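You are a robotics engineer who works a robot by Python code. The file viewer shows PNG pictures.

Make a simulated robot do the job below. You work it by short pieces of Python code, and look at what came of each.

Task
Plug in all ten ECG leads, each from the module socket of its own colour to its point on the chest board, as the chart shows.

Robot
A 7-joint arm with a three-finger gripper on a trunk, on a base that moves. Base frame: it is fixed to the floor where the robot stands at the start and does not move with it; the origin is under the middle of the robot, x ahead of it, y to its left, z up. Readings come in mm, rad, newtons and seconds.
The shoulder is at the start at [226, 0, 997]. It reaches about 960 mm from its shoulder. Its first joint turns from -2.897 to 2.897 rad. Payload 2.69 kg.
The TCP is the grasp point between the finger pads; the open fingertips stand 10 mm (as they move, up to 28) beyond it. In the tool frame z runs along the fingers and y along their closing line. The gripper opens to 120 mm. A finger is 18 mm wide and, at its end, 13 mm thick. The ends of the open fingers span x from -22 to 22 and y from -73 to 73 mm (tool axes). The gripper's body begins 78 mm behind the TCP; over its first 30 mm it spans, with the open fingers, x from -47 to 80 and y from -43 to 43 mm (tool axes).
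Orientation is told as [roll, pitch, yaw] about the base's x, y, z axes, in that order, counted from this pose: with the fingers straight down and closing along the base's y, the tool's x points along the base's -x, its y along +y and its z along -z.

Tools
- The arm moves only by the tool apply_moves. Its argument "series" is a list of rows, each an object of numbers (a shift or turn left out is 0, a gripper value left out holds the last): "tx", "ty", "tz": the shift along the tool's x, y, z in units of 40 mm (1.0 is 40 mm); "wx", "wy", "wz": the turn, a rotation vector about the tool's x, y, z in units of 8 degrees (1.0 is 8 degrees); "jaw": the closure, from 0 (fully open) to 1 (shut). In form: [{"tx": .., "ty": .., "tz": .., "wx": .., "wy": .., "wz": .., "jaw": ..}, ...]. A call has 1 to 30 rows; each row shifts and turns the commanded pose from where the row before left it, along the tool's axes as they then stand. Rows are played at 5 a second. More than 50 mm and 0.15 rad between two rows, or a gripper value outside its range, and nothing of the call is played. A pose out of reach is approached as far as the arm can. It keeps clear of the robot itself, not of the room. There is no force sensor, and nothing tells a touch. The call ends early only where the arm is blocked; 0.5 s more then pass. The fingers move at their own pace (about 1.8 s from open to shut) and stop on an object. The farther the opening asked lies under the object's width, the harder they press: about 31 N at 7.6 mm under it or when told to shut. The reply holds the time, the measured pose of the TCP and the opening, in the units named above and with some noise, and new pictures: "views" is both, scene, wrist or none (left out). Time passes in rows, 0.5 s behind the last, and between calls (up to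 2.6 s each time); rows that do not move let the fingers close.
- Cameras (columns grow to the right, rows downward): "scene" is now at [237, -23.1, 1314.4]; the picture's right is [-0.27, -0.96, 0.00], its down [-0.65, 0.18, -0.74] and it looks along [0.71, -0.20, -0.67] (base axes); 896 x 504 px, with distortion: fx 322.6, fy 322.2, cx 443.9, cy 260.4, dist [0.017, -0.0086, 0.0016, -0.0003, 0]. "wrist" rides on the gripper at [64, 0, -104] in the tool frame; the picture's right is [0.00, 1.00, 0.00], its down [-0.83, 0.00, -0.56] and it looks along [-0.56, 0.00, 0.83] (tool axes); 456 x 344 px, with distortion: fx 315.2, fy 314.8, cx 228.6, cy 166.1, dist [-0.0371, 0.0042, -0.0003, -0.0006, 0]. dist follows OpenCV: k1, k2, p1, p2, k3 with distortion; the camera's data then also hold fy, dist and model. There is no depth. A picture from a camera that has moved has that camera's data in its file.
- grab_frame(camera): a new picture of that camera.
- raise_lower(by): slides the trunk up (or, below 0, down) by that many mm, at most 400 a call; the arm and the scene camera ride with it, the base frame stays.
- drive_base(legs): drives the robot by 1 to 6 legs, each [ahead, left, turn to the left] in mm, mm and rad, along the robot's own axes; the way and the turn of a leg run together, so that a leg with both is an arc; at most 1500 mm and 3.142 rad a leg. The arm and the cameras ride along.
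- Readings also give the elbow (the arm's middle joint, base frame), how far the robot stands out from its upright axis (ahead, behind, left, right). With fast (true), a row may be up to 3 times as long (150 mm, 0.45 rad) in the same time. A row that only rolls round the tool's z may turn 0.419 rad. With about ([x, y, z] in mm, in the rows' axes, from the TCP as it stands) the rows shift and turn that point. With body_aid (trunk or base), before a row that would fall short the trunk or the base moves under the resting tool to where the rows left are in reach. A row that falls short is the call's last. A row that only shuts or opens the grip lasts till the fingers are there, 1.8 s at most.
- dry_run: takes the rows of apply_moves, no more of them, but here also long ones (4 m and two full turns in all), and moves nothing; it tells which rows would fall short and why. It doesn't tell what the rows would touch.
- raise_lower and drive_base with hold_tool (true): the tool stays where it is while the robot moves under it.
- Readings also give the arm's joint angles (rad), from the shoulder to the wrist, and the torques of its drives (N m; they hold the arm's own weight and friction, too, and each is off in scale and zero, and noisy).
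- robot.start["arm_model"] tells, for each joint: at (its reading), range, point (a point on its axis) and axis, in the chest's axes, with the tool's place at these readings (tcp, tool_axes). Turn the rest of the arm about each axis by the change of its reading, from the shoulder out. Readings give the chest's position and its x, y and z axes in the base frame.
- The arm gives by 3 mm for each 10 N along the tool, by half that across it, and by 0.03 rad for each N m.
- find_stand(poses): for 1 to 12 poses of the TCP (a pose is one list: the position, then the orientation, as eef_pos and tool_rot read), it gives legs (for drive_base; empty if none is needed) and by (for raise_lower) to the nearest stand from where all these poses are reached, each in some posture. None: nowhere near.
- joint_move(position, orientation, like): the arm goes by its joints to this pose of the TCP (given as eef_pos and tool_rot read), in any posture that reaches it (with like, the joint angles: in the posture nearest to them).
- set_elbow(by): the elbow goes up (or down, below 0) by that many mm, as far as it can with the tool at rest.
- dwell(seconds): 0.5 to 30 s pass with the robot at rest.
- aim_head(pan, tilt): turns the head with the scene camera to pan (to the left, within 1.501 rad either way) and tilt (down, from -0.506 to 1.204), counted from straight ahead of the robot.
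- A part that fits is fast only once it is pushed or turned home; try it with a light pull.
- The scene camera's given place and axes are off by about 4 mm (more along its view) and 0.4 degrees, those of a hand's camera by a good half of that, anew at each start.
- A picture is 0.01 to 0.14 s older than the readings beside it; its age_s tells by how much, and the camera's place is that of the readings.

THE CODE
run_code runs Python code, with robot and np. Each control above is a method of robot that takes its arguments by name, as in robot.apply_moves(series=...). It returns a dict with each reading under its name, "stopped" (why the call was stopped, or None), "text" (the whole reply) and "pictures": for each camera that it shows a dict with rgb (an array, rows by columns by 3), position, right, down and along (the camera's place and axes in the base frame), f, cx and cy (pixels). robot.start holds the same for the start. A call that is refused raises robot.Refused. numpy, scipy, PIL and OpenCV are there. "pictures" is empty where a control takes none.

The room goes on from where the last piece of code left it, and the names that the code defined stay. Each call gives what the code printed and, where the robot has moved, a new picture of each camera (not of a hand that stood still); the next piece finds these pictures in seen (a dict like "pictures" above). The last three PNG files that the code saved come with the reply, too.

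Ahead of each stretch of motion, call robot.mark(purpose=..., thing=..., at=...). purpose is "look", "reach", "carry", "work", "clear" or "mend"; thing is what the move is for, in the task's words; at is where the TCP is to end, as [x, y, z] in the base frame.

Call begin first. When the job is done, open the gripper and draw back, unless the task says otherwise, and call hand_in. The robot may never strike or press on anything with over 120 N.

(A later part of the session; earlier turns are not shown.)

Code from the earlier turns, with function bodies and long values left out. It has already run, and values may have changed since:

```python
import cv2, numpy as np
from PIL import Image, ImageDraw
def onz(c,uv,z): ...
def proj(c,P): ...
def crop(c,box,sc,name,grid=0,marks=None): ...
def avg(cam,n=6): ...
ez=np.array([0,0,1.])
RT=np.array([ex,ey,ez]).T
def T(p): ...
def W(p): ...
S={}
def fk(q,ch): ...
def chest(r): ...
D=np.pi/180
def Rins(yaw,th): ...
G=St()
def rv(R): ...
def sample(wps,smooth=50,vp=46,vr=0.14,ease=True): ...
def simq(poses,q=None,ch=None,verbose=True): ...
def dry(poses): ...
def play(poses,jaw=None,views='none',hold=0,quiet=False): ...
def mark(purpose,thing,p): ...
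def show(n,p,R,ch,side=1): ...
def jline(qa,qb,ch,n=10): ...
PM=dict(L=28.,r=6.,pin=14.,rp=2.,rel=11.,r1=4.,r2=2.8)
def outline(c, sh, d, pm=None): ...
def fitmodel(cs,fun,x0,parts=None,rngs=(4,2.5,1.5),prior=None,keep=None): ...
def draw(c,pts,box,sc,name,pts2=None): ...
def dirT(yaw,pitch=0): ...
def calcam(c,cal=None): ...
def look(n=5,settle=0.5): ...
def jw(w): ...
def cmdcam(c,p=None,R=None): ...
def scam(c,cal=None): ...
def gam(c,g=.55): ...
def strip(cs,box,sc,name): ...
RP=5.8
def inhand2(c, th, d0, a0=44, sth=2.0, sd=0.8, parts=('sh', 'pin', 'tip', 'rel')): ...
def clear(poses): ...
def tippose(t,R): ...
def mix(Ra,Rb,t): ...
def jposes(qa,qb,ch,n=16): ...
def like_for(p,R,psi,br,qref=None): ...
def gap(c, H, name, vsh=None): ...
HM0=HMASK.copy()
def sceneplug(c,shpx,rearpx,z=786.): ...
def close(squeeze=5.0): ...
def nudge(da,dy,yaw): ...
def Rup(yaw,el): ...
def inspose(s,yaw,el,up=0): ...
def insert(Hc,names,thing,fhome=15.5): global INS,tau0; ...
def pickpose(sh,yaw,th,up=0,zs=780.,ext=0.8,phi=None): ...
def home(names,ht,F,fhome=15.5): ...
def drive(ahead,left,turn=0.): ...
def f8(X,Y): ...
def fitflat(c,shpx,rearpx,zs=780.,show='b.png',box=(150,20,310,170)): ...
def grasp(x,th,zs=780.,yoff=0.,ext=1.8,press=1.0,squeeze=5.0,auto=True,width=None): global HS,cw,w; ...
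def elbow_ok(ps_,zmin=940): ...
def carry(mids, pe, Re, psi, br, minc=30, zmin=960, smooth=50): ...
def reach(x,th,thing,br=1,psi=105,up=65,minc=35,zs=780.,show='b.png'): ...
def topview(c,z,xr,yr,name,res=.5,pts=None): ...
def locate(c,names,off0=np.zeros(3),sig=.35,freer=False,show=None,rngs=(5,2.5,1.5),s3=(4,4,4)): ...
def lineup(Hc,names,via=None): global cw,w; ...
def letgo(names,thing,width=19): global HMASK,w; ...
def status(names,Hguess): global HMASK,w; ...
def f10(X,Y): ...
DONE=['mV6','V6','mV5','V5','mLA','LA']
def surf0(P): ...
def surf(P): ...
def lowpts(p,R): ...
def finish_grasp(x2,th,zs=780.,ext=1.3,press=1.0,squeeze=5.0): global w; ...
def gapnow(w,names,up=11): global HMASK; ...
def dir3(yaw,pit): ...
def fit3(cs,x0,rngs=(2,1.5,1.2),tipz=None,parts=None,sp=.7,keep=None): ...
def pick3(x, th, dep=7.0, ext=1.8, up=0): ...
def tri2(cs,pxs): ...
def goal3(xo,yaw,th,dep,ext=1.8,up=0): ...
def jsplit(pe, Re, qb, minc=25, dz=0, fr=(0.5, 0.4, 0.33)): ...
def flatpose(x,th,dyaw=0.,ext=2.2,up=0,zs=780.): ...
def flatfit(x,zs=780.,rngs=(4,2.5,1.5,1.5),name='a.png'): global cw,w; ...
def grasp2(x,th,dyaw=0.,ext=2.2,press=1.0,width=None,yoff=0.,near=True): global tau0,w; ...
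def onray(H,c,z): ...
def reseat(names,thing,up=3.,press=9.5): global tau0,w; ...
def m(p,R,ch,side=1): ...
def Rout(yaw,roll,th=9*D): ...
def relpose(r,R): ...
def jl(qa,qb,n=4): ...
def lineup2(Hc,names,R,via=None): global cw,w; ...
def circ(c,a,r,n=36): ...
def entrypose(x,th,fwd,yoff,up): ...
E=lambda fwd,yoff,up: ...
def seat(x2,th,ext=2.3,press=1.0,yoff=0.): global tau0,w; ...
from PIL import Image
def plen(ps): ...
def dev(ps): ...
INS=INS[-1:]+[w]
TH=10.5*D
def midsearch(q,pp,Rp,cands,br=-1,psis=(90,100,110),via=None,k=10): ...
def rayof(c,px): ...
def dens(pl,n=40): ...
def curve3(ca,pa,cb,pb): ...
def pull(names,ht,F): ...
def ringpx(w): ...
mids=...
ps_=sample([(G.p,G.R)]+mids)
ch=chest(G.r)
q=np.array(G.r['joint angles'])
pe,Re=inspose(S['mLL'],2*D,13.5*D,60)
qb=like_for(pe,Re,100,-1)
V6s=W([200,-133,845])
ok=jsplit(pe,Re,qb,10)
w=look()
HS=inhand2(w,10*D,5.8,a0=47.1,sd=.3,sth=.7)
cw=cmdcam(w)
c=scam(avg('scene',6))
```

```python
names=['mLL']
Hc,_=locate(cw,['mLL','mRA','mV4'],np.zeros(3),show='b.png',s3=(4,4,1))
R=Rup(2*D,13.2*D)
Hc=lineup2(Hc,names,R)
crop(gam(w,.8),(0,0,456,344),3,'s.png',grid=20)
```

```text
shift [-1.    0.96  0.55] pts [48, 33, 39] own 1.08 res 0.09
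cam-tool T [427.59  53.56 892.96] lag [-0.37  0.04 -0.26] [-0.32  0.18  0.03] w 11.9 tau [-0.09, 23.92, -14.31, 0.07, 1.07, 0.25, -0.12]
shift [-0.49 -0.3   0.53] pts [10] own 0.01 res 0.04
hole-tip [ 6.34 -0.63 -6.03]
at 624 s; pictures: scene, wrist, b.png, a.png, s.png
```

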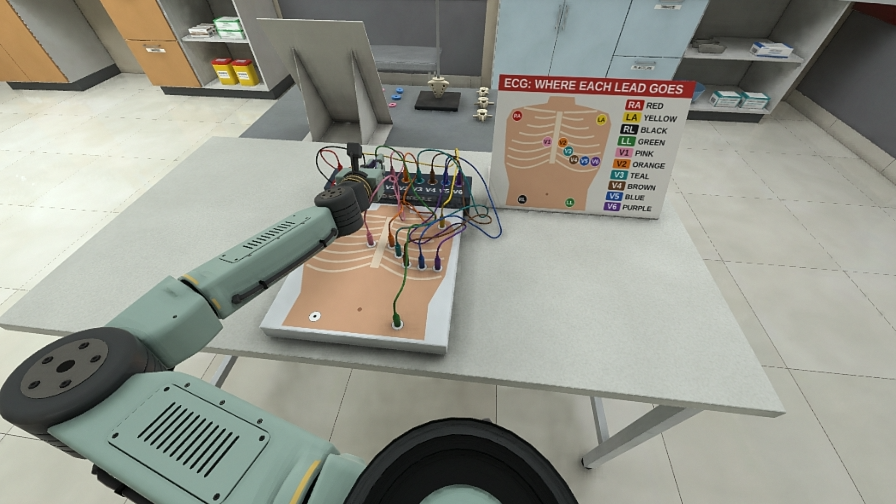

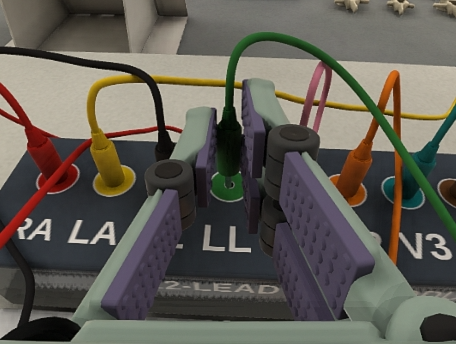

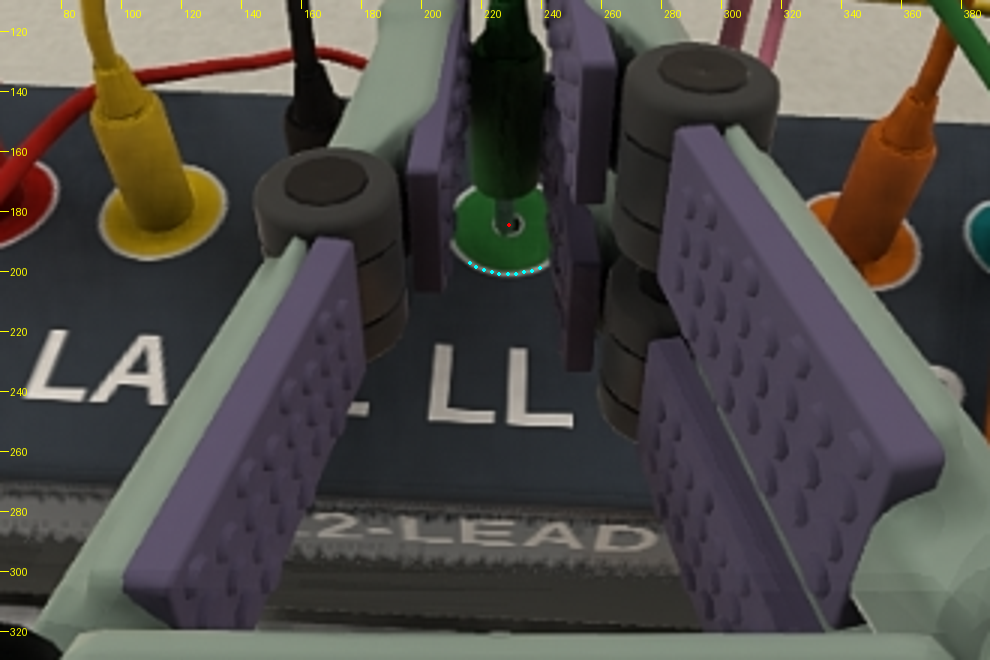

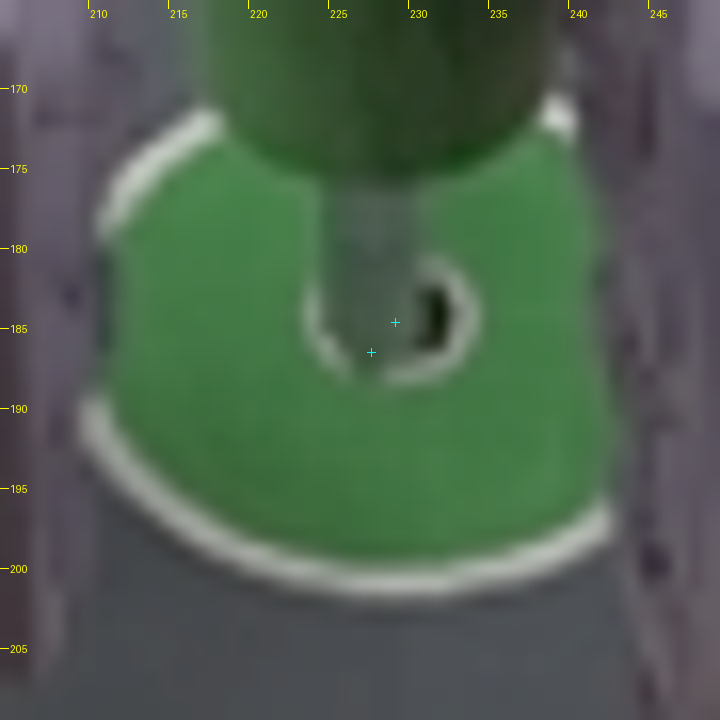

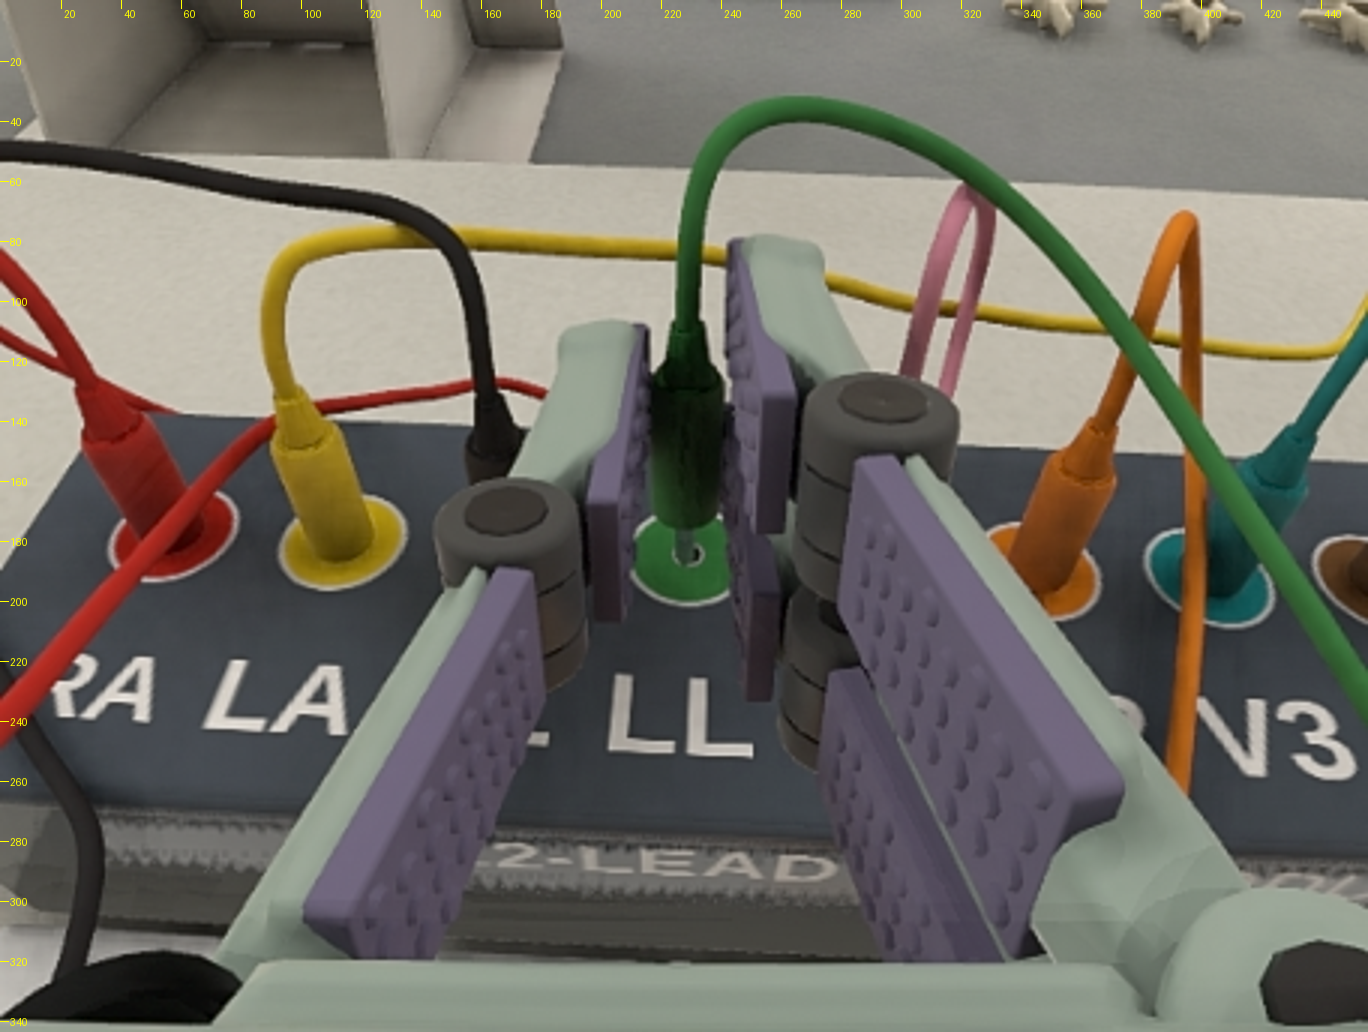

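```python
names=['mLL','mLA']
ok=insert(Hc,names,"green lead plug into the module's green socket"); print(ok)
strip(INS,(200,100,260,205),5,'a.png')
```

```text
cam-tool T [434.75  53.79 882.78] lag [0.24 0.9  2.58] [-0.26 -0.16 -0.01] w 11.9 tau [0.12, 22.33, -11.69, 0.14, 0.6, 0.07, -0.09]
shift [-0.74  0.46  1.63] pts [9, 39] own 0.07 res 0.05
   hole-tip [-0.89  0.02  5.46] F [-0.2  0.1  4.3]
lean [-3.8 -0.1]
cam-tool T [432.17  53.01 873.43] lag [-0.37  0.18  6.45] [-0.21 -0.85 -0.01] w 11.9 tau [0.42, 18.7, -5.98, 0.74, -0.73, -0.11, -0.13]
shift [-0.94  0.03  0.17] pts [9, 41] own 0.1 res 0.06
   hole-tip [ 0.95  0.35 13.06] F [ 2.6  1.5 13.4]
cam-tool T [431.93  52.79 873.95] lag [-1.2  -0.03  8.76] [-0.09 -0.93 -0.04] w 11.9 tau [0.79, 17.29, -4.18, 0.54, -1.04, -0.2, -0.13]
shift [-1.12 -0.22  1.42] pts [9, 39] own 0.09 res 0.06
   hole-tip [ 0.92  0.23 13.76] F [ 1.4  1.6 16.7]
cam-tool T [432.73  53.56 873.33] lag [-0.41  0.74 -1.37] [-0.3   0.2   0.02] w 11.9 tau [0.52, 24.91, -16.36, 0.54, 1.37, 0.27, -0.12]
shift [-1.07  0.4   0.27] pts [9, 39] own 0.1 res 0.04
   hole-tip [ 1.06  0.23 13.69] F [-0.5  0.1 -2.8]
pull -2.8 gave 0.07
True
at 629 s; pictures: scene, wrist, a.png
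```

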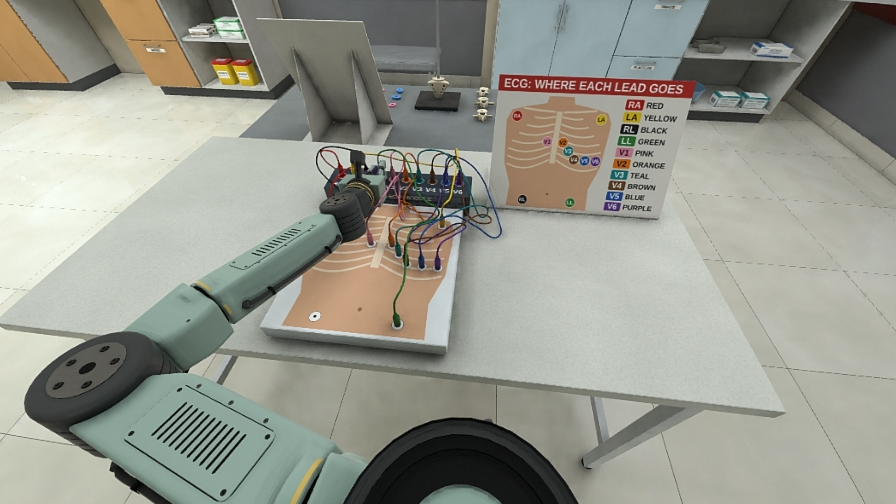

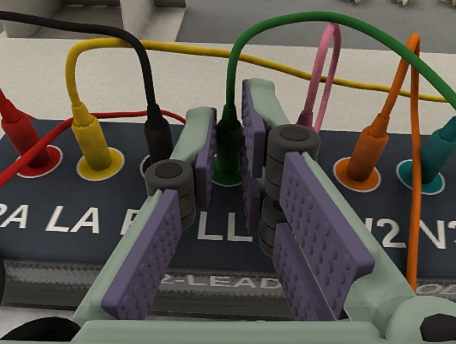

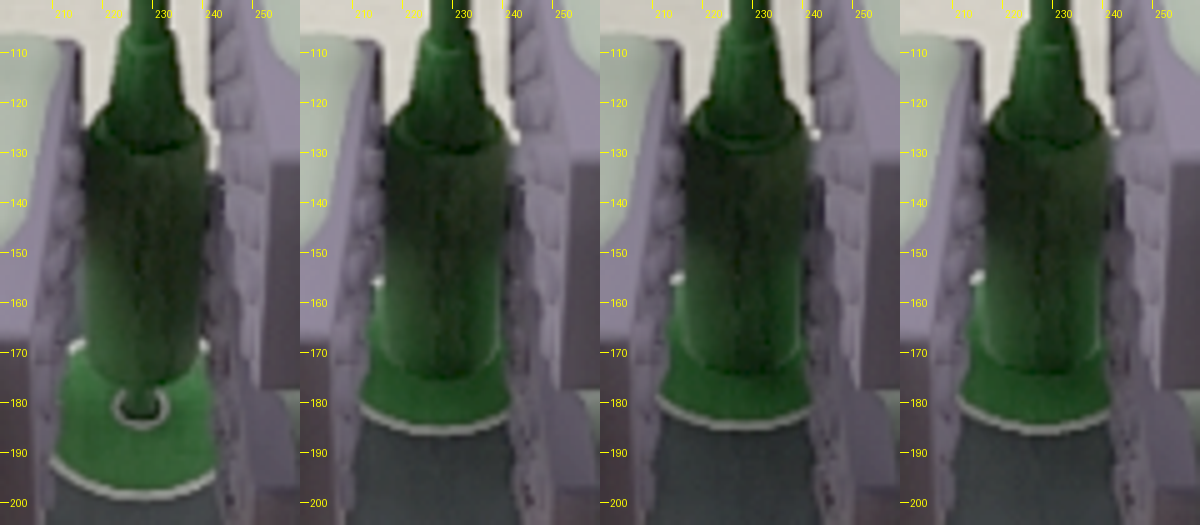

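```python
letgo(['mLL'],"green lead plug in the module",width=17.5)
w=calcam(avg('wrist',10))
crop(gam(w,.55),(195,135,260,200),12,'b.png',grid=5)
HMASK=np.zeros_like(HM0)
try:
    for n in ('mLA','mV2'):
        Hw,_=locate(w,[n],np.zeros(3),s3=(2,2,.5)); print(n,gap(w,Hw,n))
finally: HMASK=HM0
gapnow(w,['mLL'],12.5)
crop(gam(w,.7),(0,0,456,344),3,'a.png',grid=20)
```

```text
cam-tool T [432.86  53.74 874.77] lag [-0.28  0.92  0.06] [-0.22 -0.22  0.11] w 18.2 tau [-0.52, 23.48, -14.64, 0.87, 1.05, 0.2, -0.07]
shift [-1.69  0.5   0.19] pts [30] own 0.0 res 0.09
gap 0.83
shift [-1.74  0.67  0.36] pts [39] own 0.01 res 0.04
mLA 0.19
shift [-1.68  0.35  0.03] pts [28] own 0.01 res 0.06
mV2 0.29
shift [-1.66  0.51  0.12] pts [30] own 0.0 res 0.07
gap 0.81 hole-tip [ 0.11  0.08 11.94]
at 630 s; pictures: scene, wrist, b.png, a.png
```

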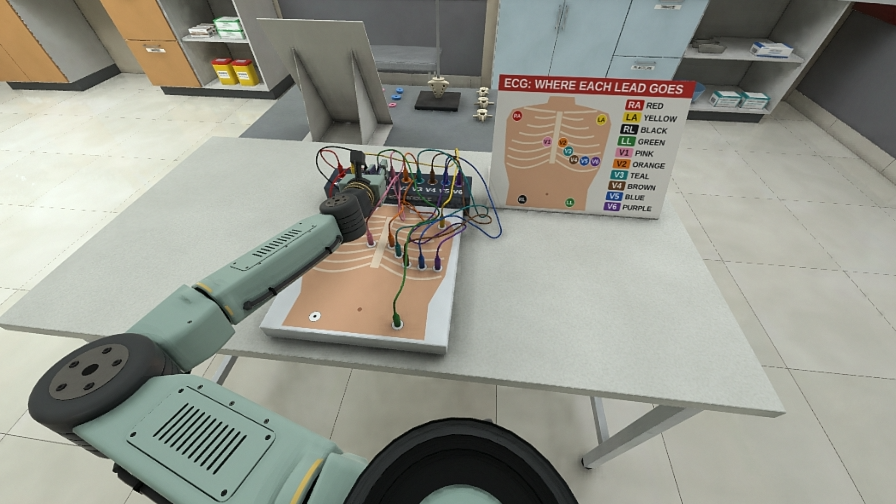

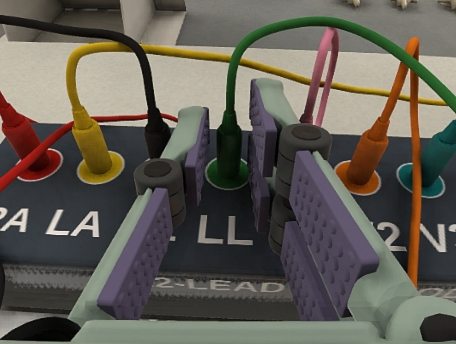

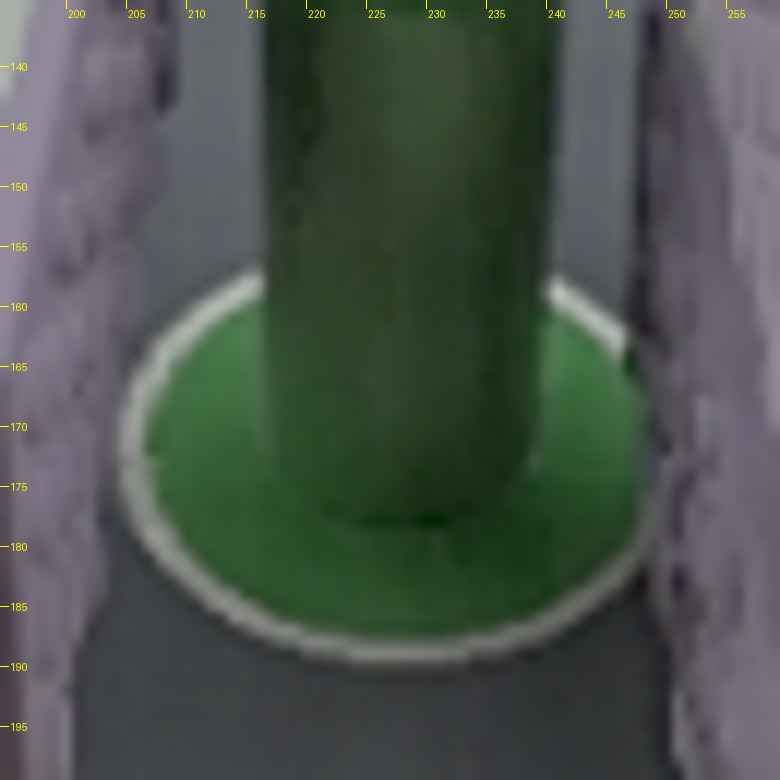

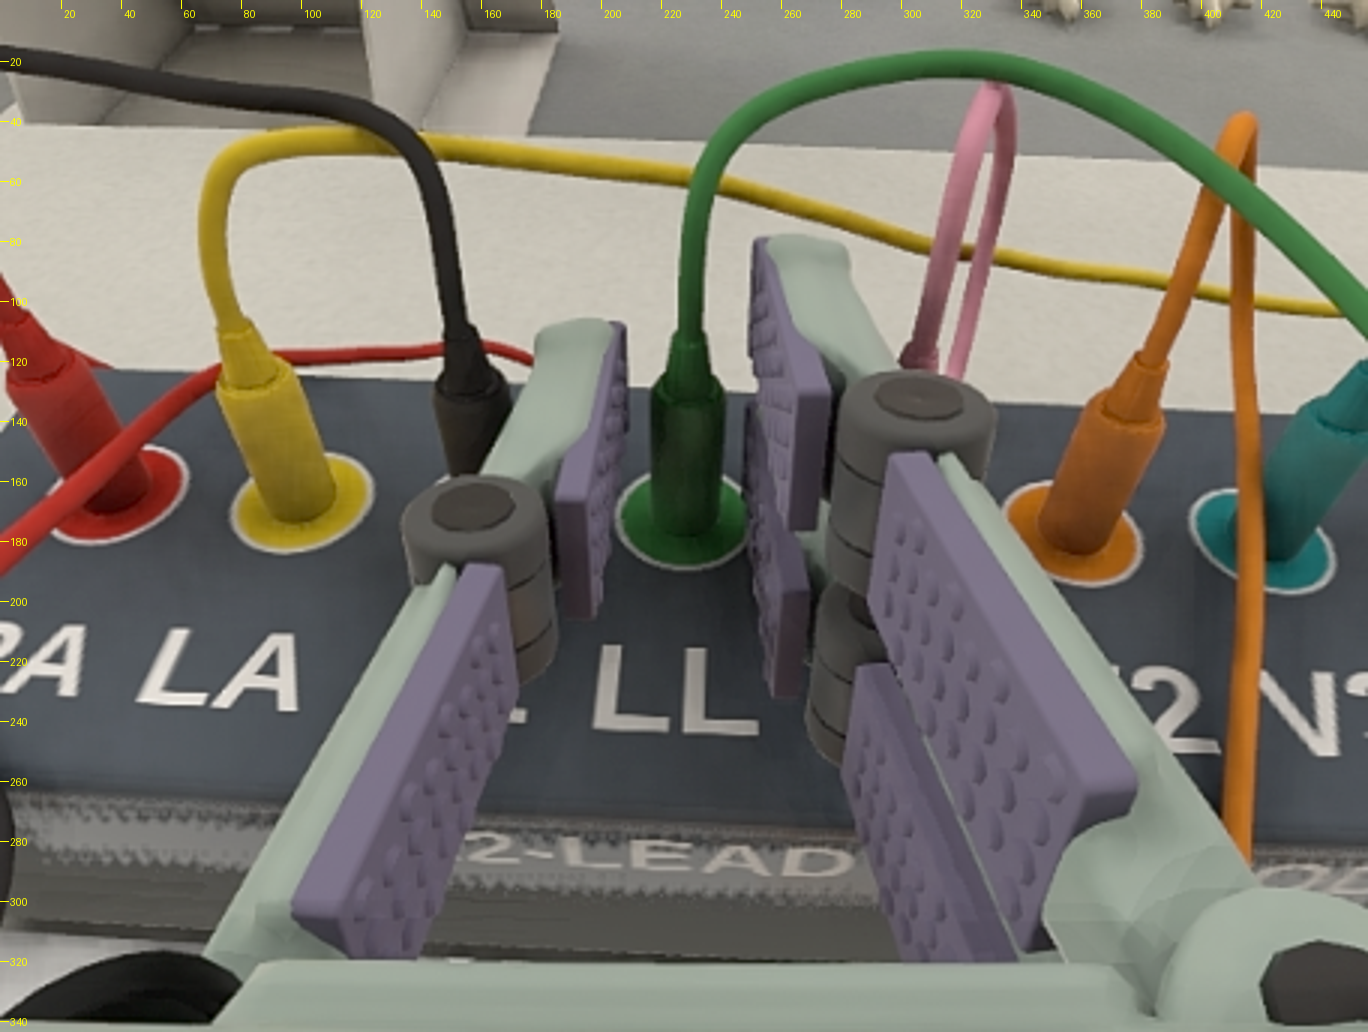

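```python
print(PM)
w=calcam(avg('wrist',16))
HMASK=HM0.copy(); HMASK[100:200,205:250]=False; HMASK[100:180,214:243]=True
try: H0,x0=locate(w,['mLL','mLA','mV2','mRA','mV3'],np.zeros(3),s3=(2,2,1))
finally: HMASK=HM0
def rect(c,H,z0=-3,z1=42,res=.125,wd=9):
    # picture laid on the near side of the standing plug: rows are heights over the socket
    f=H-c['position']; f[2]=0; f/=np.linalg.norm(f); l=np.cross(ez,f)
    zz=np.arange(z1,z0,-res); an=np.linspace(-65,65,100)*D
    P=H+(-np.cos(an)[None,:,None]*f+np.sin(an)[None,:,None]*l)*6.+zz[:,None,None]*ez
    uv=proj(c,P.reshape(-1,3)).reshape(len(zz),len(an),2).astype(np.float32)
    im=cv2.remap(c['rgb'],uv[...,0],uv[...,1],cv2.INTER_CUBIC).astype(float).mean(2); lo,hi=np.percentile(im[:-20],[1,99]); return np.clip((im-lo)/(hi-lo)*255,0,255).astype(np.uint8)
import cv2
ims=[]
for i,n in ((1,'mLA'),(None,'mRL'),(0,'mLL'),(2,'mV2'),(4,'mV3')):
    H=S[n]+x0[:3]+(np.r_[x0[3+2*i:5+2*i],0] if i is not None else 0); ims+=[rect(w,H),np.zeros((360,4),np.uint8)]
im=Image.fromarray(np.hstack(ims)).resize((520*2,720),Image.BICUBIC).convert('RGB'); d=ImageDraw.Draw(im)
for h in (0,26,27,28): 
    for X in range(0,1040,208): d.line([(X,(42-h)*16),(X+25,(42-h)*16)],fill=(255,0,0))
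im.save('a.png')
```

```text
{'L': 26.7, 'r': 5.75, 'pin': 13.7, 'rp': 1.75, 'rel': 9.2, 'r1': 4.2, 'r2': 2.5}
shift [-1.83  0.63  0.3 ] pts [30, 39, 28, 33, 36] own 0.36 res 0.08
at 630 s; pictures: a.png
```

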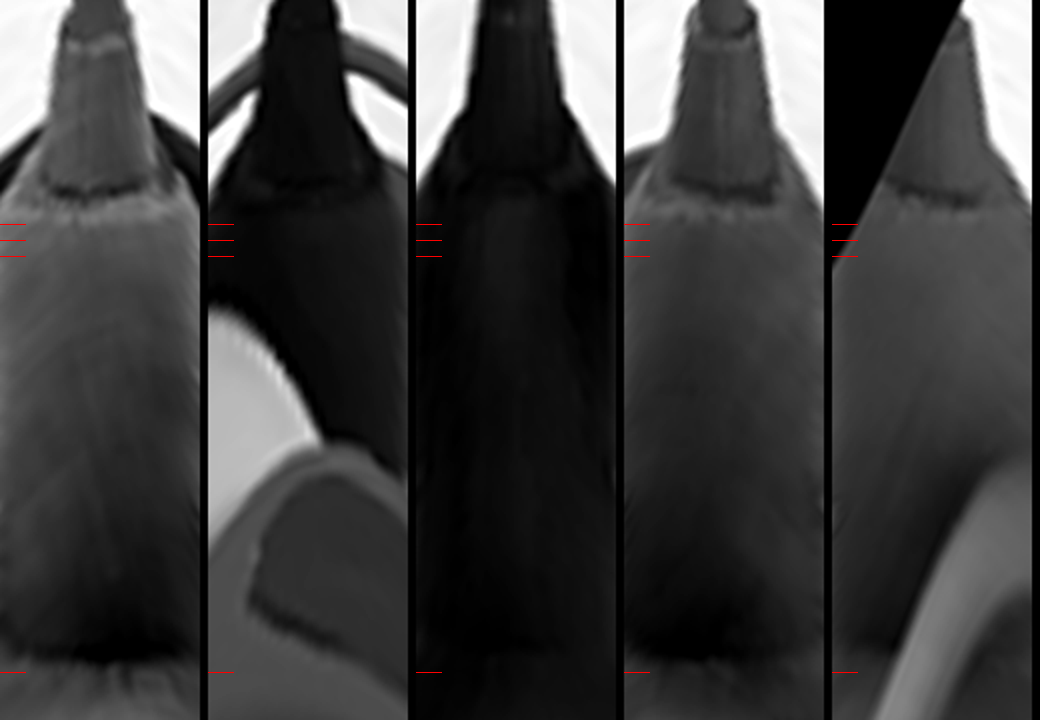

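```python
tau0=np.array(G.r['joint torques']); p1=G.p.copy(); INS=[w]
mark('mend','green lead plug in the module',p1-[0,0,1]); close()
play(sample([(G.p,G.R),(p1-[0,0,11.0]+RT@[.5,0,0],G.R)],vp=3.7,ease=False),quiet=True); H,ht,F=status(names,np.array([0,0,13.])); INS.append(w)
strip(INS,(200,100,260,205),5,'a.png')
def prof(w):
    g=gam(w,.7).astype(float)[168:194,225:231].mean((1,2)); return [(168+i,int(v)) for i,v in enumerate(g)]
for k in INS: print(prof(k))
```

```text
width 12.1
cam-tool T [433.71  54.22 870.54] lag [0.07 1.4  6.83] [-0.19 -1.31  0.14] w 12.1 tau [0.91, 17.08, -3.33, 0.62, -1.1, 0.03, -0.12]
shift [-1.26  1.2   0.08] pts [8, 40] own 0.11 res 0.09
   hole-tip [-1.31  0.24 15.69] F [-1.6  2.  18.3]
[(168, 32), (169, 31), (170, 30), (171, 28), (172, 26), (173, 25), (174, 23), (175, 22), (176, 21), (177, 19), (178, 14), (179, 25), (180, 26), (181, 26), (182, 29), (183, 30), (184, 33), (185, 35), (186, 37), (187, 35), (188, 66), (189, 101), (190, 50), (191, 33), (192, 37), (193, 39)]
[(168, 17), (169, 17), (170, 15), (171, 14), (172, 14), (173, 13), (174, 13), (175, 10), (176, 18), (177, 28), (178, 26), (179, 26), (180, 26), (181, 27), (182, 28), (183, 28), (184, 28), (185, 82), (186, 80), (187, 21), (188, 24), (189, 29), (190, 29), (191, 30), (192, 30), (193, 33)]
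at 633 s; pictures: scene, wrist, a.png
```

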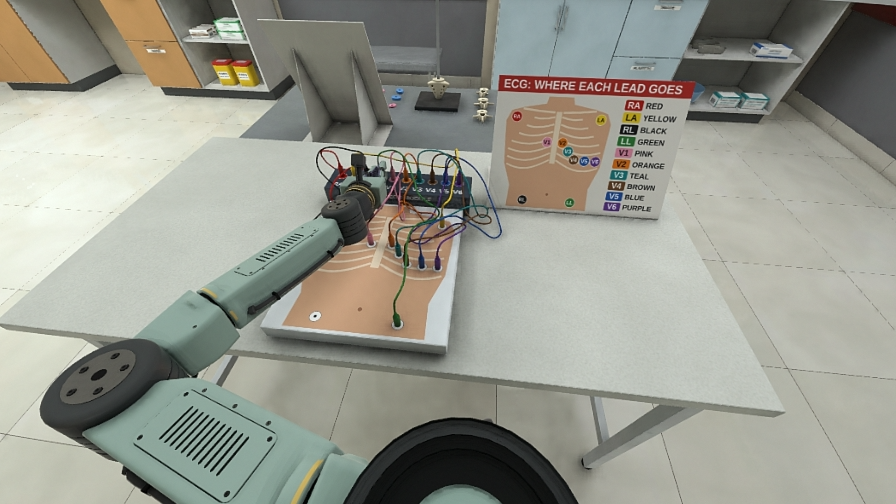

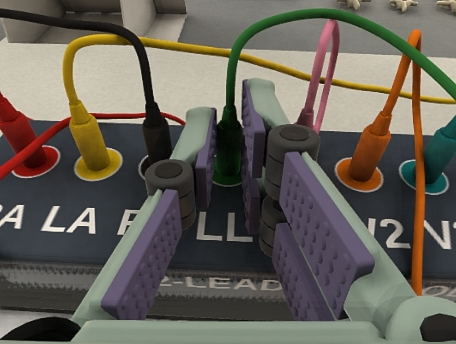

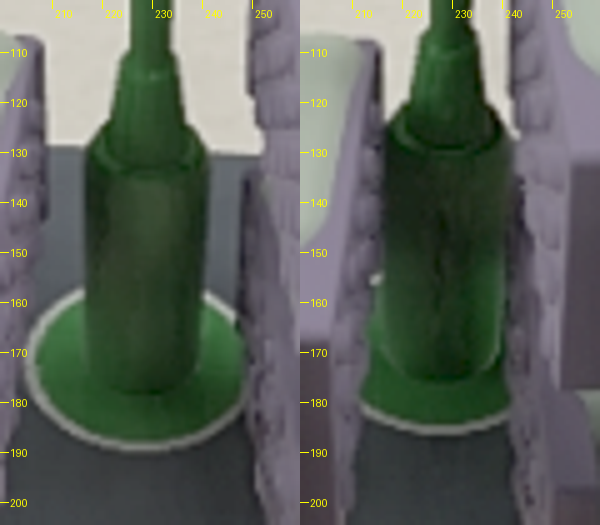

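```python
play([(G.p+[0,0,4.2],G.R),(G.p+[0,0,7.0],G.R)],quiet=True); H,ht,F=status(names,ht); INS.append(w); print(prof(w))
letgo(['mLL'],"green lead plug in the module",width=17.5); print(prof(w)); DONE.append('mLL')
strip(INS,(200,100,260,205),5,'a.png')
c=scam(avg('scene',12)); crop(gam(c,.85),(190,270,240,300),16,'b.png',grid=5)
```

```text
cam-tool T [435.25  54.1  871.73] lag [1.62 1.28 1.02] [-0.36 -0.39  0.07] w 12.1 tau [-0.31, 23.2, -12.11, 0.73, 0.54, 0.08, -0.09]
shift [-0.03  0.95  0.72] pts [8, 39] own 0.04 res 0.05
   hole-tip [-0.81  0.24 15.5 ] F [-0.1  0.1  3.8]
[(168, 18), (169, 17), (170, 17), (171, 16), (172, 15), (173, 14), (174, 14), (175, 11), (176, 20), (177, 26), (178, 25), (179, 25), (180, 26), (181, 27), (182, 28), (183, 27), (184, 28), (185, 82), (186, 80), (187, 21), (188, 25), (189, 29), (190, 29), (191, 29), (192, 30), (193, 33)]
cam-tool T [434.3   52.91 870.32] lag [ 0.66  0.09 -0.38] [-0.39  0.07 -0.05] w 17.9 tau [-0.56, 24.25, -14.29, 0.73, 1.03, 0.2, -0.17]
shift [ 0.16 -0.27 -1.01] pts [29] own 0.01 res 0.1
gap 0.34
[(168, 21), (169, 21), (170, 19), (171, 17), (172, 17), (173, 15), (174, 13), (175, 27), (176, 26), (177, 27), (178, 28), (179, 30), (180, 31), (181, 31), (182, 29), (183, 69), (184, 91), (185, 30), (186, 31), (187, 34), (188, 35), (189, 37), (190, 38), (191, 38), (192, 39), (193, 39)]
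at 635 s; pictures: scene, wrist, a.png, b.png
```

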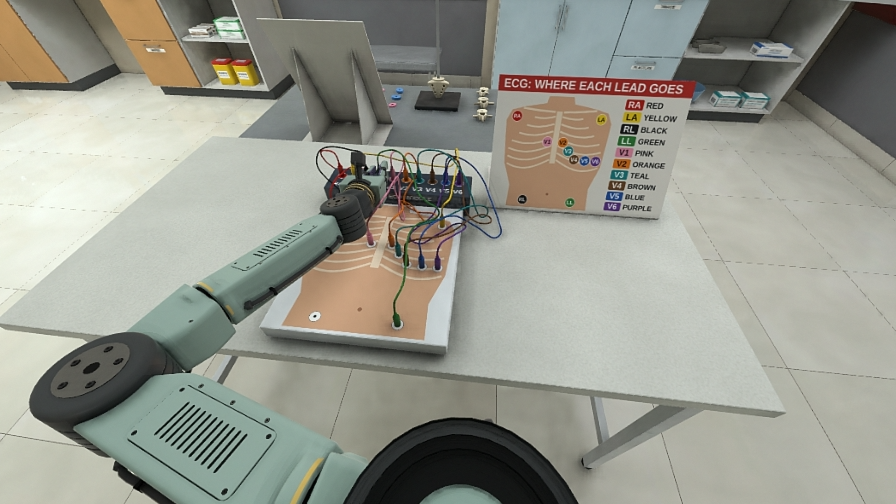

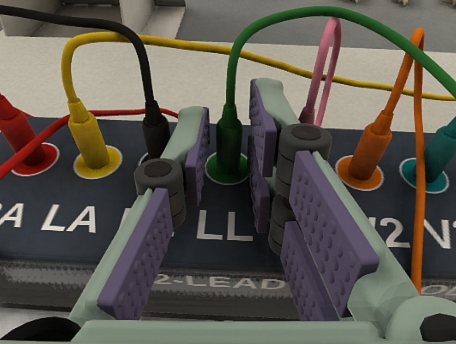

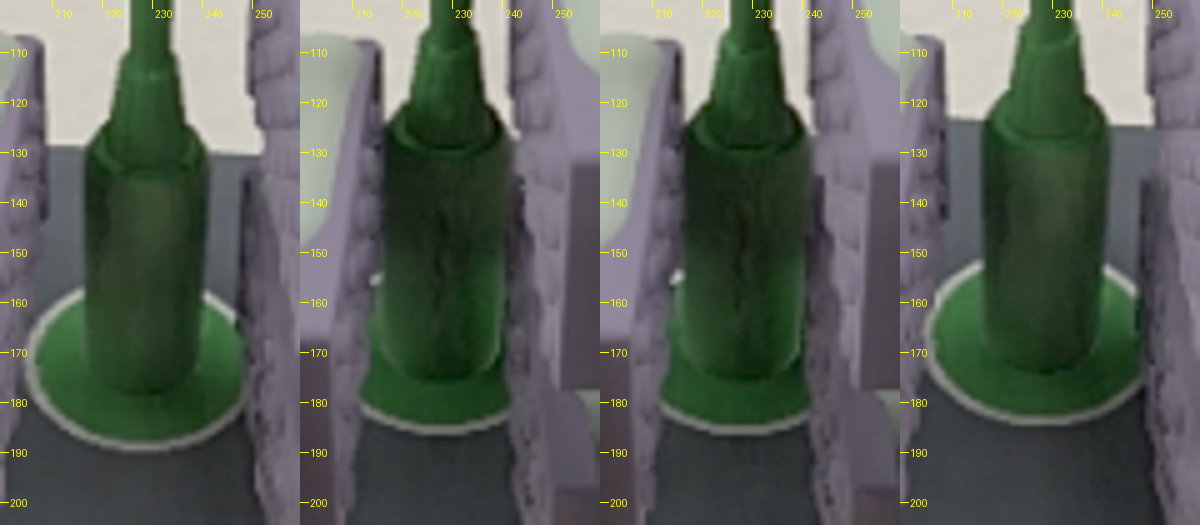

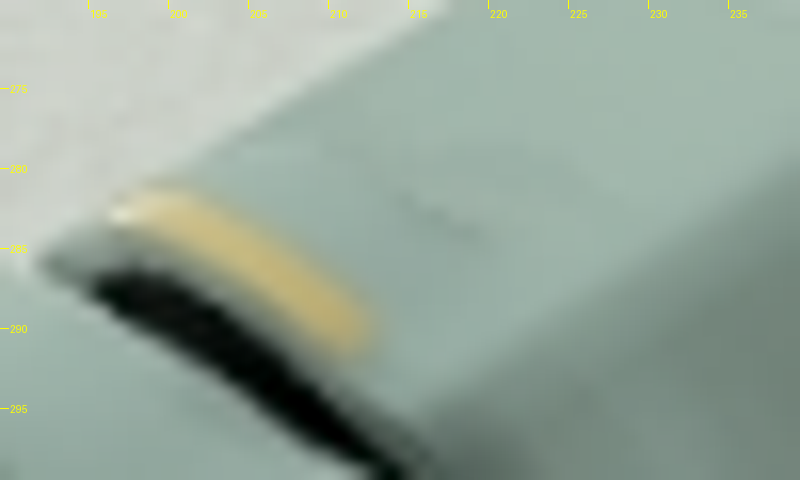

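```python
a=T(onz(c,(207.3,288.3),786.)); b=T(onz(c,(221.3,281),786.)); xK=np.array([a[0],a[1],np.arctan2(*(a-b)[1::-1])]); print(a,b,xK[2]/D)
ch=chest(G.r); print(G.r['joint angles'])
pp,Rp=flatpose(xK,TH,ext=2.5,up=50); show('pickK',pp,Rp,ch); print(Rp.T@RT)
for yaw in (-20,-35,-45,-60):
    pe,Re=inspose(S['RL'],yaw*D,13.8*D,20); show('RL %d'%yaw,pe,Re,ch)
```

```text
[119.209 333.437 786.   ] [139.789 316.15  786.   ] 139.96961510138047
[-1.431, 1.527, 1.723, 1.827, -0.178, -0.445, 1.733]
pickK       psi 105 [-1.45  1.83  1.72  1.13  1.4   1.7   1.06] m 0.31 ez 1086 | psi 105 [-1.45  1.83  1.72  1.13 -1.74 -1.7  -2.09] m 0.31 ez 1086 |
[[ 0.746 -0.641 -0.182]
 [-0.642 -0.764  0.061]
 [-0.178  0.071 -0.981]]
RL -20      psi 105 [-2.53  1.73  1.83  2.27  0.03  0.6   1.75] m 0.29 ez 1048 | psi 85 [-2.59  1.42  1.68  2.27 -2.56 -0.7  -1.89] m 0.27 ez 941 |
RL -35      psi 100 [-2.4   1.65  1.78  2.07  0.17  0.92  1.66] m 0.46 ez 1018 | psi 85 [-2.43  1.42  1.65  2.07 -2.69 -0.99 -1.75] m 0.18 ez 943 |
RL -45      psi 100 [-2.29  1.64  1.78  1.93  0.17  1.11  1.68] m 0.52 ez 1016 | psi 80 [-2.32  1.35  1.58  1.93 -2.65 -1.21 -1.75] m 0.21 ez 920 |
RL -60      psi 100 [-2.11  1.63  1.77  1.74  0.19  1.39  1.73] m 0.54 ez 1011 | psi 80 [-2.14  1.36  1.55  1.74 -2.69 -1.47 -1.67] m 0.17 ez 925 |
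at 635 s; pictures: none, as the robot has not moved
```

```python
qb=like_for(pp,Rp,103,1)
p1=G.p-24*G.R[:,2]+[0,0,4]; p2=G.p-48*G.R[:,2]+[0,0,105]
ret=[(p1,G.R),(p2,G.R)]
ps_=sample([(G.p,G.R)]+ret,smooth=20,vp=32); q=simq(ps_); jline(q,qb,ch,10); print(dev(jposes(q,qb,ch)))
p3=p2+RT@[-30,90,35]
ps3=sample([(G.p,G.R)]+ret+[(p3,Rup(5*D,10*D))],smooth=20,vp=36); q3=simq(ps3); jline(q3,qb,ch,10); print(dev(jposes(q3,qb,ch)))
```

```text
ok 6 q [-1.571  1.822  1.62   1.996 -0.44  -0.441  1.704] psi 104 min margin 0.34 min elbow z 979
0.0 [414.  52. 980.] [ 0.97  0.03 -0.23] [0.23 0.02 0.97] wrist [ 158.   43. 1040.]
0.1 [ 429.   42. 1009.] [ 0.99 -0.1  -0.14] [ 0.13 -0.08  0.99] wrist [ 170.   69. 1045.]
0.2 [ 433.   31. 1018.] [ 0.96 -0.24 -0.12] [ 0.07 -0.19  0.98] wrist [ 180.   95. 1050.]
0.3 [ 428.   25. 1008.] [ 0.92 -0.36 -0.18] [ 0.06 -0.31  0.95] wrist [ 187.  121. 1054.]
0.4 [416.  31. 981.] [ 0.85 -0.44 -0.3 ] [ 0.09 -0.43  0.9 ] wrist [ 193.  147. 1059.]
0.5 [396.  51. 942.] [ 0.75 -0.46 -0.46] [ 0.16 -0.56  0.81] wrist [ 197.  173. 1064.]
0.6 [366.  89. 899.] [ 0.64 -0.42 -0.65] [ 0.26 -0.67  0.69] wrist [ 198.  200. 1070.]
0.7 [325. 141. 861.] [ 0.48 -0.32 -0.81] [ 0.39 -0.75  0.53] wrist [ 198.  225. 1075.]
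0.8 [273. 202. 834.] [ 0.29 -0.19 -0.94] [ 0.53 -0.78  0.32] wrist [ 195.  251. 1081.]
0.9 [209. 264. 824.] [ 0.07 -0.04 -1.  ] [ 0.66 -0.75  0.08] wrist [ 191.  275. 1086.]
1.0 [138. 318. 833.] [-0.18  0.07 -0.98] [ 0.75 -0.64 -0.18] wrist [ 185.  299. 1092.]
(np.float64(59.47689143083667), np.float64(8.867829769677883))
ok 8 q [-1.711  1.868  1.613  1.908 -0.436 -0.262  1.686] psi 105 min margin 0.3 min elbow z 980
0.0 [ 384.  144. 1017.] [ 0.98  0.09 -0.17] [0.17 0.03 0.98] wrist [ 126.  121. 1063.]
0.1 [ 398.  125. 1035.] [ 0.99 -0.06 -0.12] [ 0.11 -0.09  0.99] wrist [ 136.  140. 1066.]
0.2 [ 401.  106. 1035.] [ 0.97 -0.2  -0.13] [ 0.09 -0.2   0.97] wrist [ 146.  159. 1070.]
0.3 [ 397.   94. 1017.] [ 0.92 -0.32 -0.21] [ 0.1  -0.32  0.94] wrist [ 154.  178. 1073.]
0.4 [386.  92. 986.] [ 0.85 -0.4  -0.34] [ 0.15 -0.44  0.88] wrist [ 162.  197. 1076.]
0.5 [366. 105. 945.] [ 0.75 -0.42 -0.51] [ 0.23 -0.56  0.8 ] wrist [ 168.  215. 1079.]
0.6 [338. 133. 902.] [ 0.62 -0.38 -0.68] [ 0.33 -0.66  0.67] wrist [ 173.  233. 1082.]
0.7 [300. 173. 865.] [ 0.46 -0.29 -0.84] [ 0.45 -0.73  0.51] wrist [ 177.  250. 1085.]
0.8 [253. 221. 838.] [ 0.27 -0.17 -0.95] [ 0.57 -0.76  0.3 ] wrist [ 181.  267. 1087.]
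0.9 [198. 272. 827.] [ 0.06 -0.04 -1.  ] [ 0.67 -0.73  0.07] wrist [ 183.  283. 1090.]
1.0 [138. 318. 833.] [-0.18  0.07 -0.98] [ 0.75 -0.64 -0.18] wrist [ 185.  299. 1092.]
(np.float64(77.15944791213352), np.float64(5.664175093669542))
at 635 s; pictures: none, as the robot has not moved
```

```python
pm=pp+RT@[35,-35,130]; Rm=mix(Rp,G.R,.12); qm=like_for(pm,Rm,103,1); print(qm)
for p,R in jposes(q,qm,ch,10): 
    L=np.array([T(P) for P in lowpts(p,R)[:7]]); print(T(p+28*R[:,2]).round(),'lowest',L[L[:,2].argmin()].round())
print(dev(jposes(q,qm,ch)))
ps2=sample([(pm,Rm),(pp+[0,0,30],Rp),(pp,Rp)]); simq(ps2,q=qm)
```

```text
[-1.43   1.987  1.585  1.032  1.211  1.769  0.988]
[414.  52. 980.] lowest [410.  52. 943.]
[ 431.   42. 1019.] lowest [431.  44. 982.]
[ 437.   31. 1042.] lowest [ 438.   37. 1005.]
[ 433.   25. 1046.] lowest [ 435.   34. 1010.]
[ 423.   29. 1035.] lowest [ 424.   42. 1000.]
[ 405.   46. 1013.] lowest [403.  64. 980.]
[380.  79. 987.] lowest [374. 100. 957.]
[345. 125. 963.] lowest [333. 150. 938.]
[299. 179. 949.] lowest [281. 205. 930.]
[243. 234. 949.] lowest [218. 259. 937.]
[177. 281. 963.] lowest [148. 303. 959.]
(np.float64(68.50944230596875), np.float64(12.957719369392294))
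ok 5 q [-1.45   1.847  1.737  1.126  1.38   1.688  1.058] psi 106 min margin 0.2 min elbow z 1090
at 635 s; pictures: none, as the robot has not moved
```

```python
mark('clear','green lead plug in the module',p2); play(ps_,quiet=True)
w=calcam(avg('wrist',6)); crop(gam(w,.7),(0,100,456,344),3,'b.png'); WMOD=w
mark('reach',"black lead's second plug",flatpose(xK,TH,ext=2.5)[0])
if jsplit(pm,Rm,qm,20):
    ps2=sample([(G.p,G.R),(pp+[0,0,30],Rp),(pp,Rp)]); play(ps2,jaw=jw(22))
    w=look(); cw=cmdcam(w); crop(gam(w,.8),(130,0,330,200),5,'a.png',grid=10,marks=proj(cw,[W([xK[0],xK[1],786])]))
```

```text
t 640.5 T [177.1 280.5 990.6] err [-0.5  -0.33 -0.32] [-0.11 -0.29  0.23] w 17.9 q [-1.426, 1.986, 1.578, 1.023, 1.215, 1.773, 0.988] stopped None
t 642.4 T [143.1 316.  861.3] err [0.57 0.17 0.38] [-0.07 -0.01 -0.02] w 22.1 q [-1.443, 1.854, 1.74, 1.115, 1.374, 1.689, 1.063] tau [0.07, 31.65, -10.52, -2.04, 0.14, 0.26, -0.02] elbow [-140.  143. 1089.]
cam-tool T [144.13 315.56 862.53] lag [ 1.58 -0.28  1.61] [-0.07 -0.15  0.08] w 22.1 tau [0.18, 31.08, -10.25, -1.99, 0.36, 0.17, -0.1]
at 643 s; pictures: scene, wrist, b.png, a.png
```

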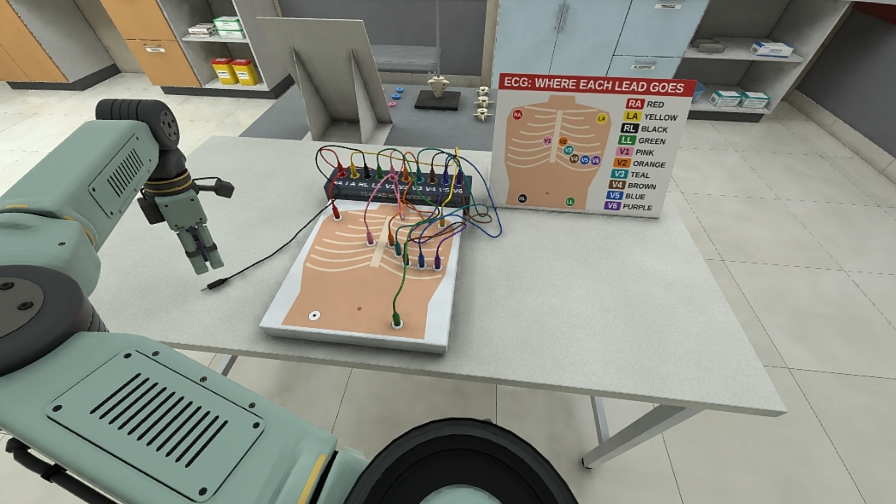

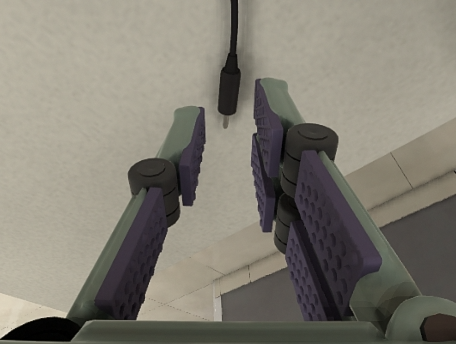

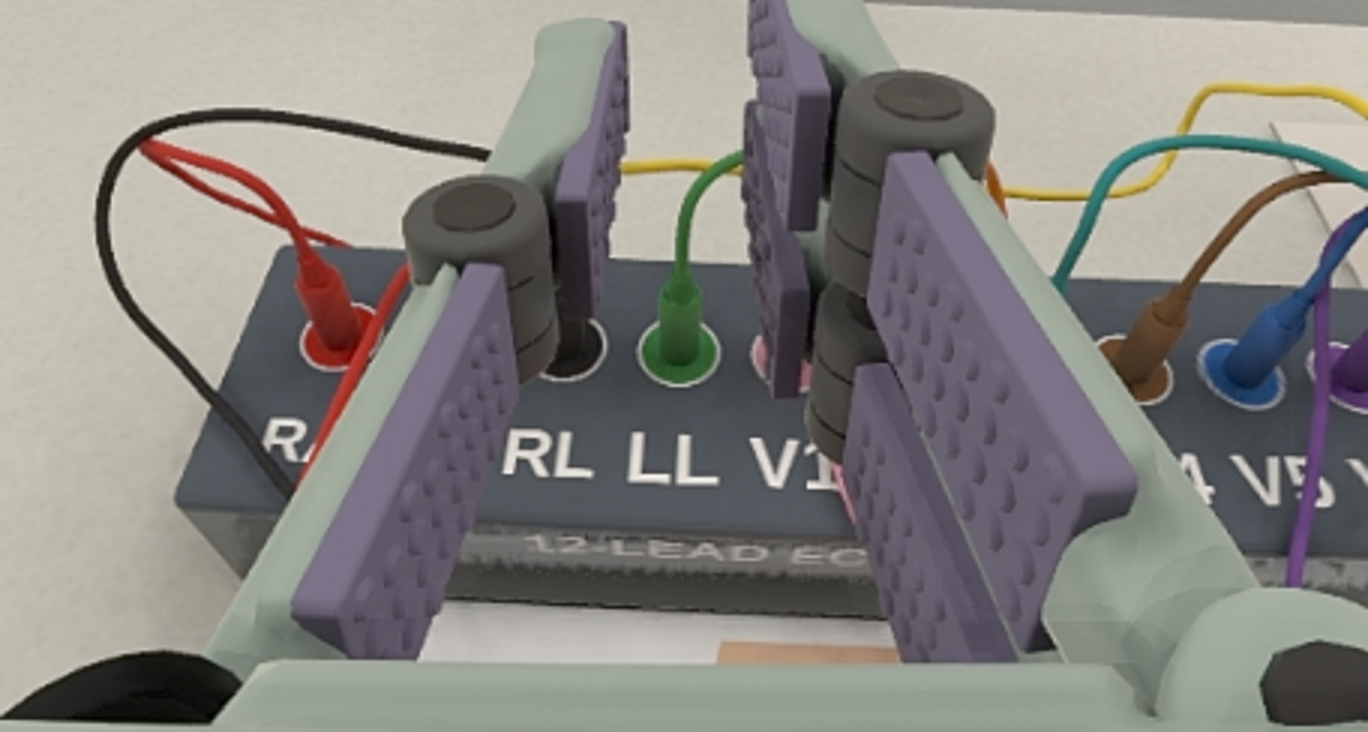

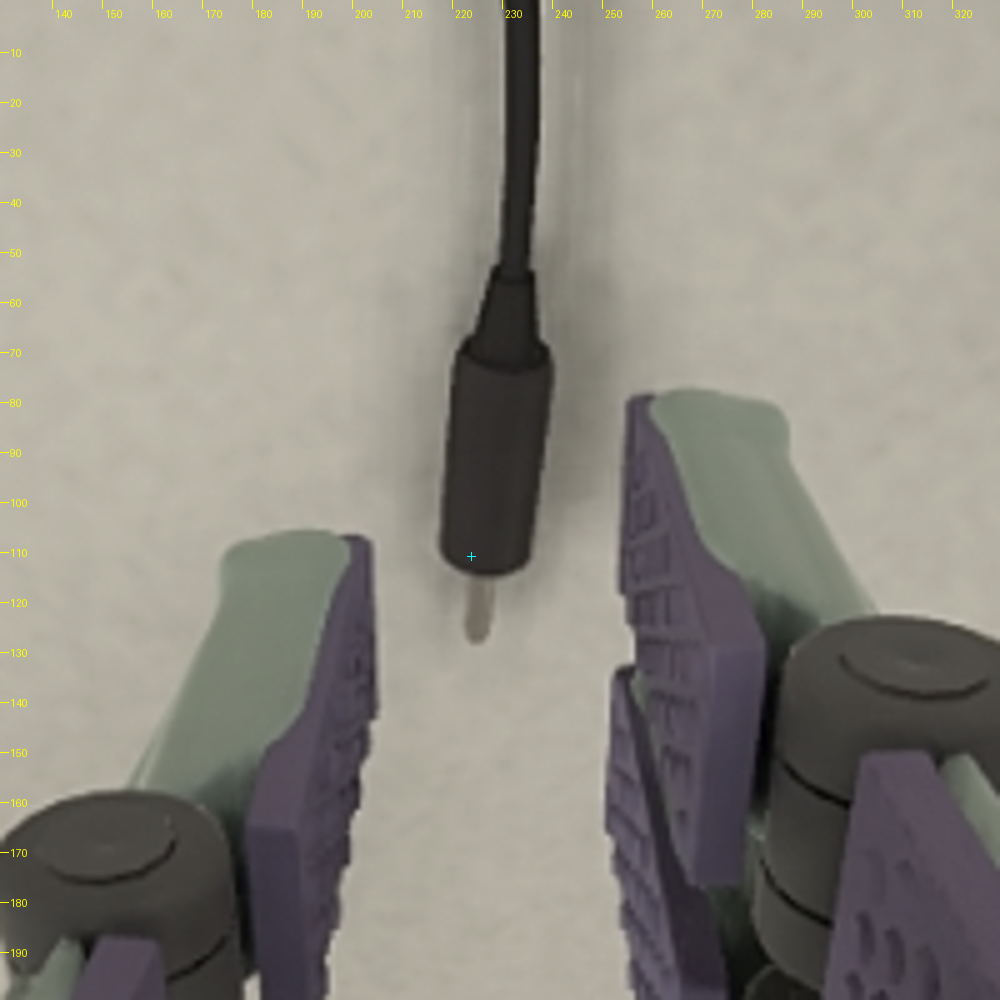

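```python
z=780+RP
xK,e,dat=fitmodel([cw],lambda x,c,ci:outline(c,W([x[0],x[1],z]),dirT(x[2])),xK+[0,0,-4*D],rngs=(7,5,3,1.5,1.5)); print(xK[:2],xK[2]/D,e)
draw(cw,proj(cw,[o[1] for o in outline(cw,W([xK[0],xK[1],z]),dirT(xK[2]))]),(170,30,290,150),7,'a.png')
c=scam(avg('scene',12)); xs=sceneplug(c,(207.3,288.3),(221.3,281))
draw(c,proj(c,[o[1] for o in outline(c,W([xs[0],xs[1],z]),dirT(xs[2]))]),(190,260,260,300),14,'b.png')
```

```text
[118.497 331.707] 134.8783000754277 0.12495525746823162
plug [120.4 331.7] yaw 134.6 res 0.11
at 643 s; pictures: a.png, b.png
```

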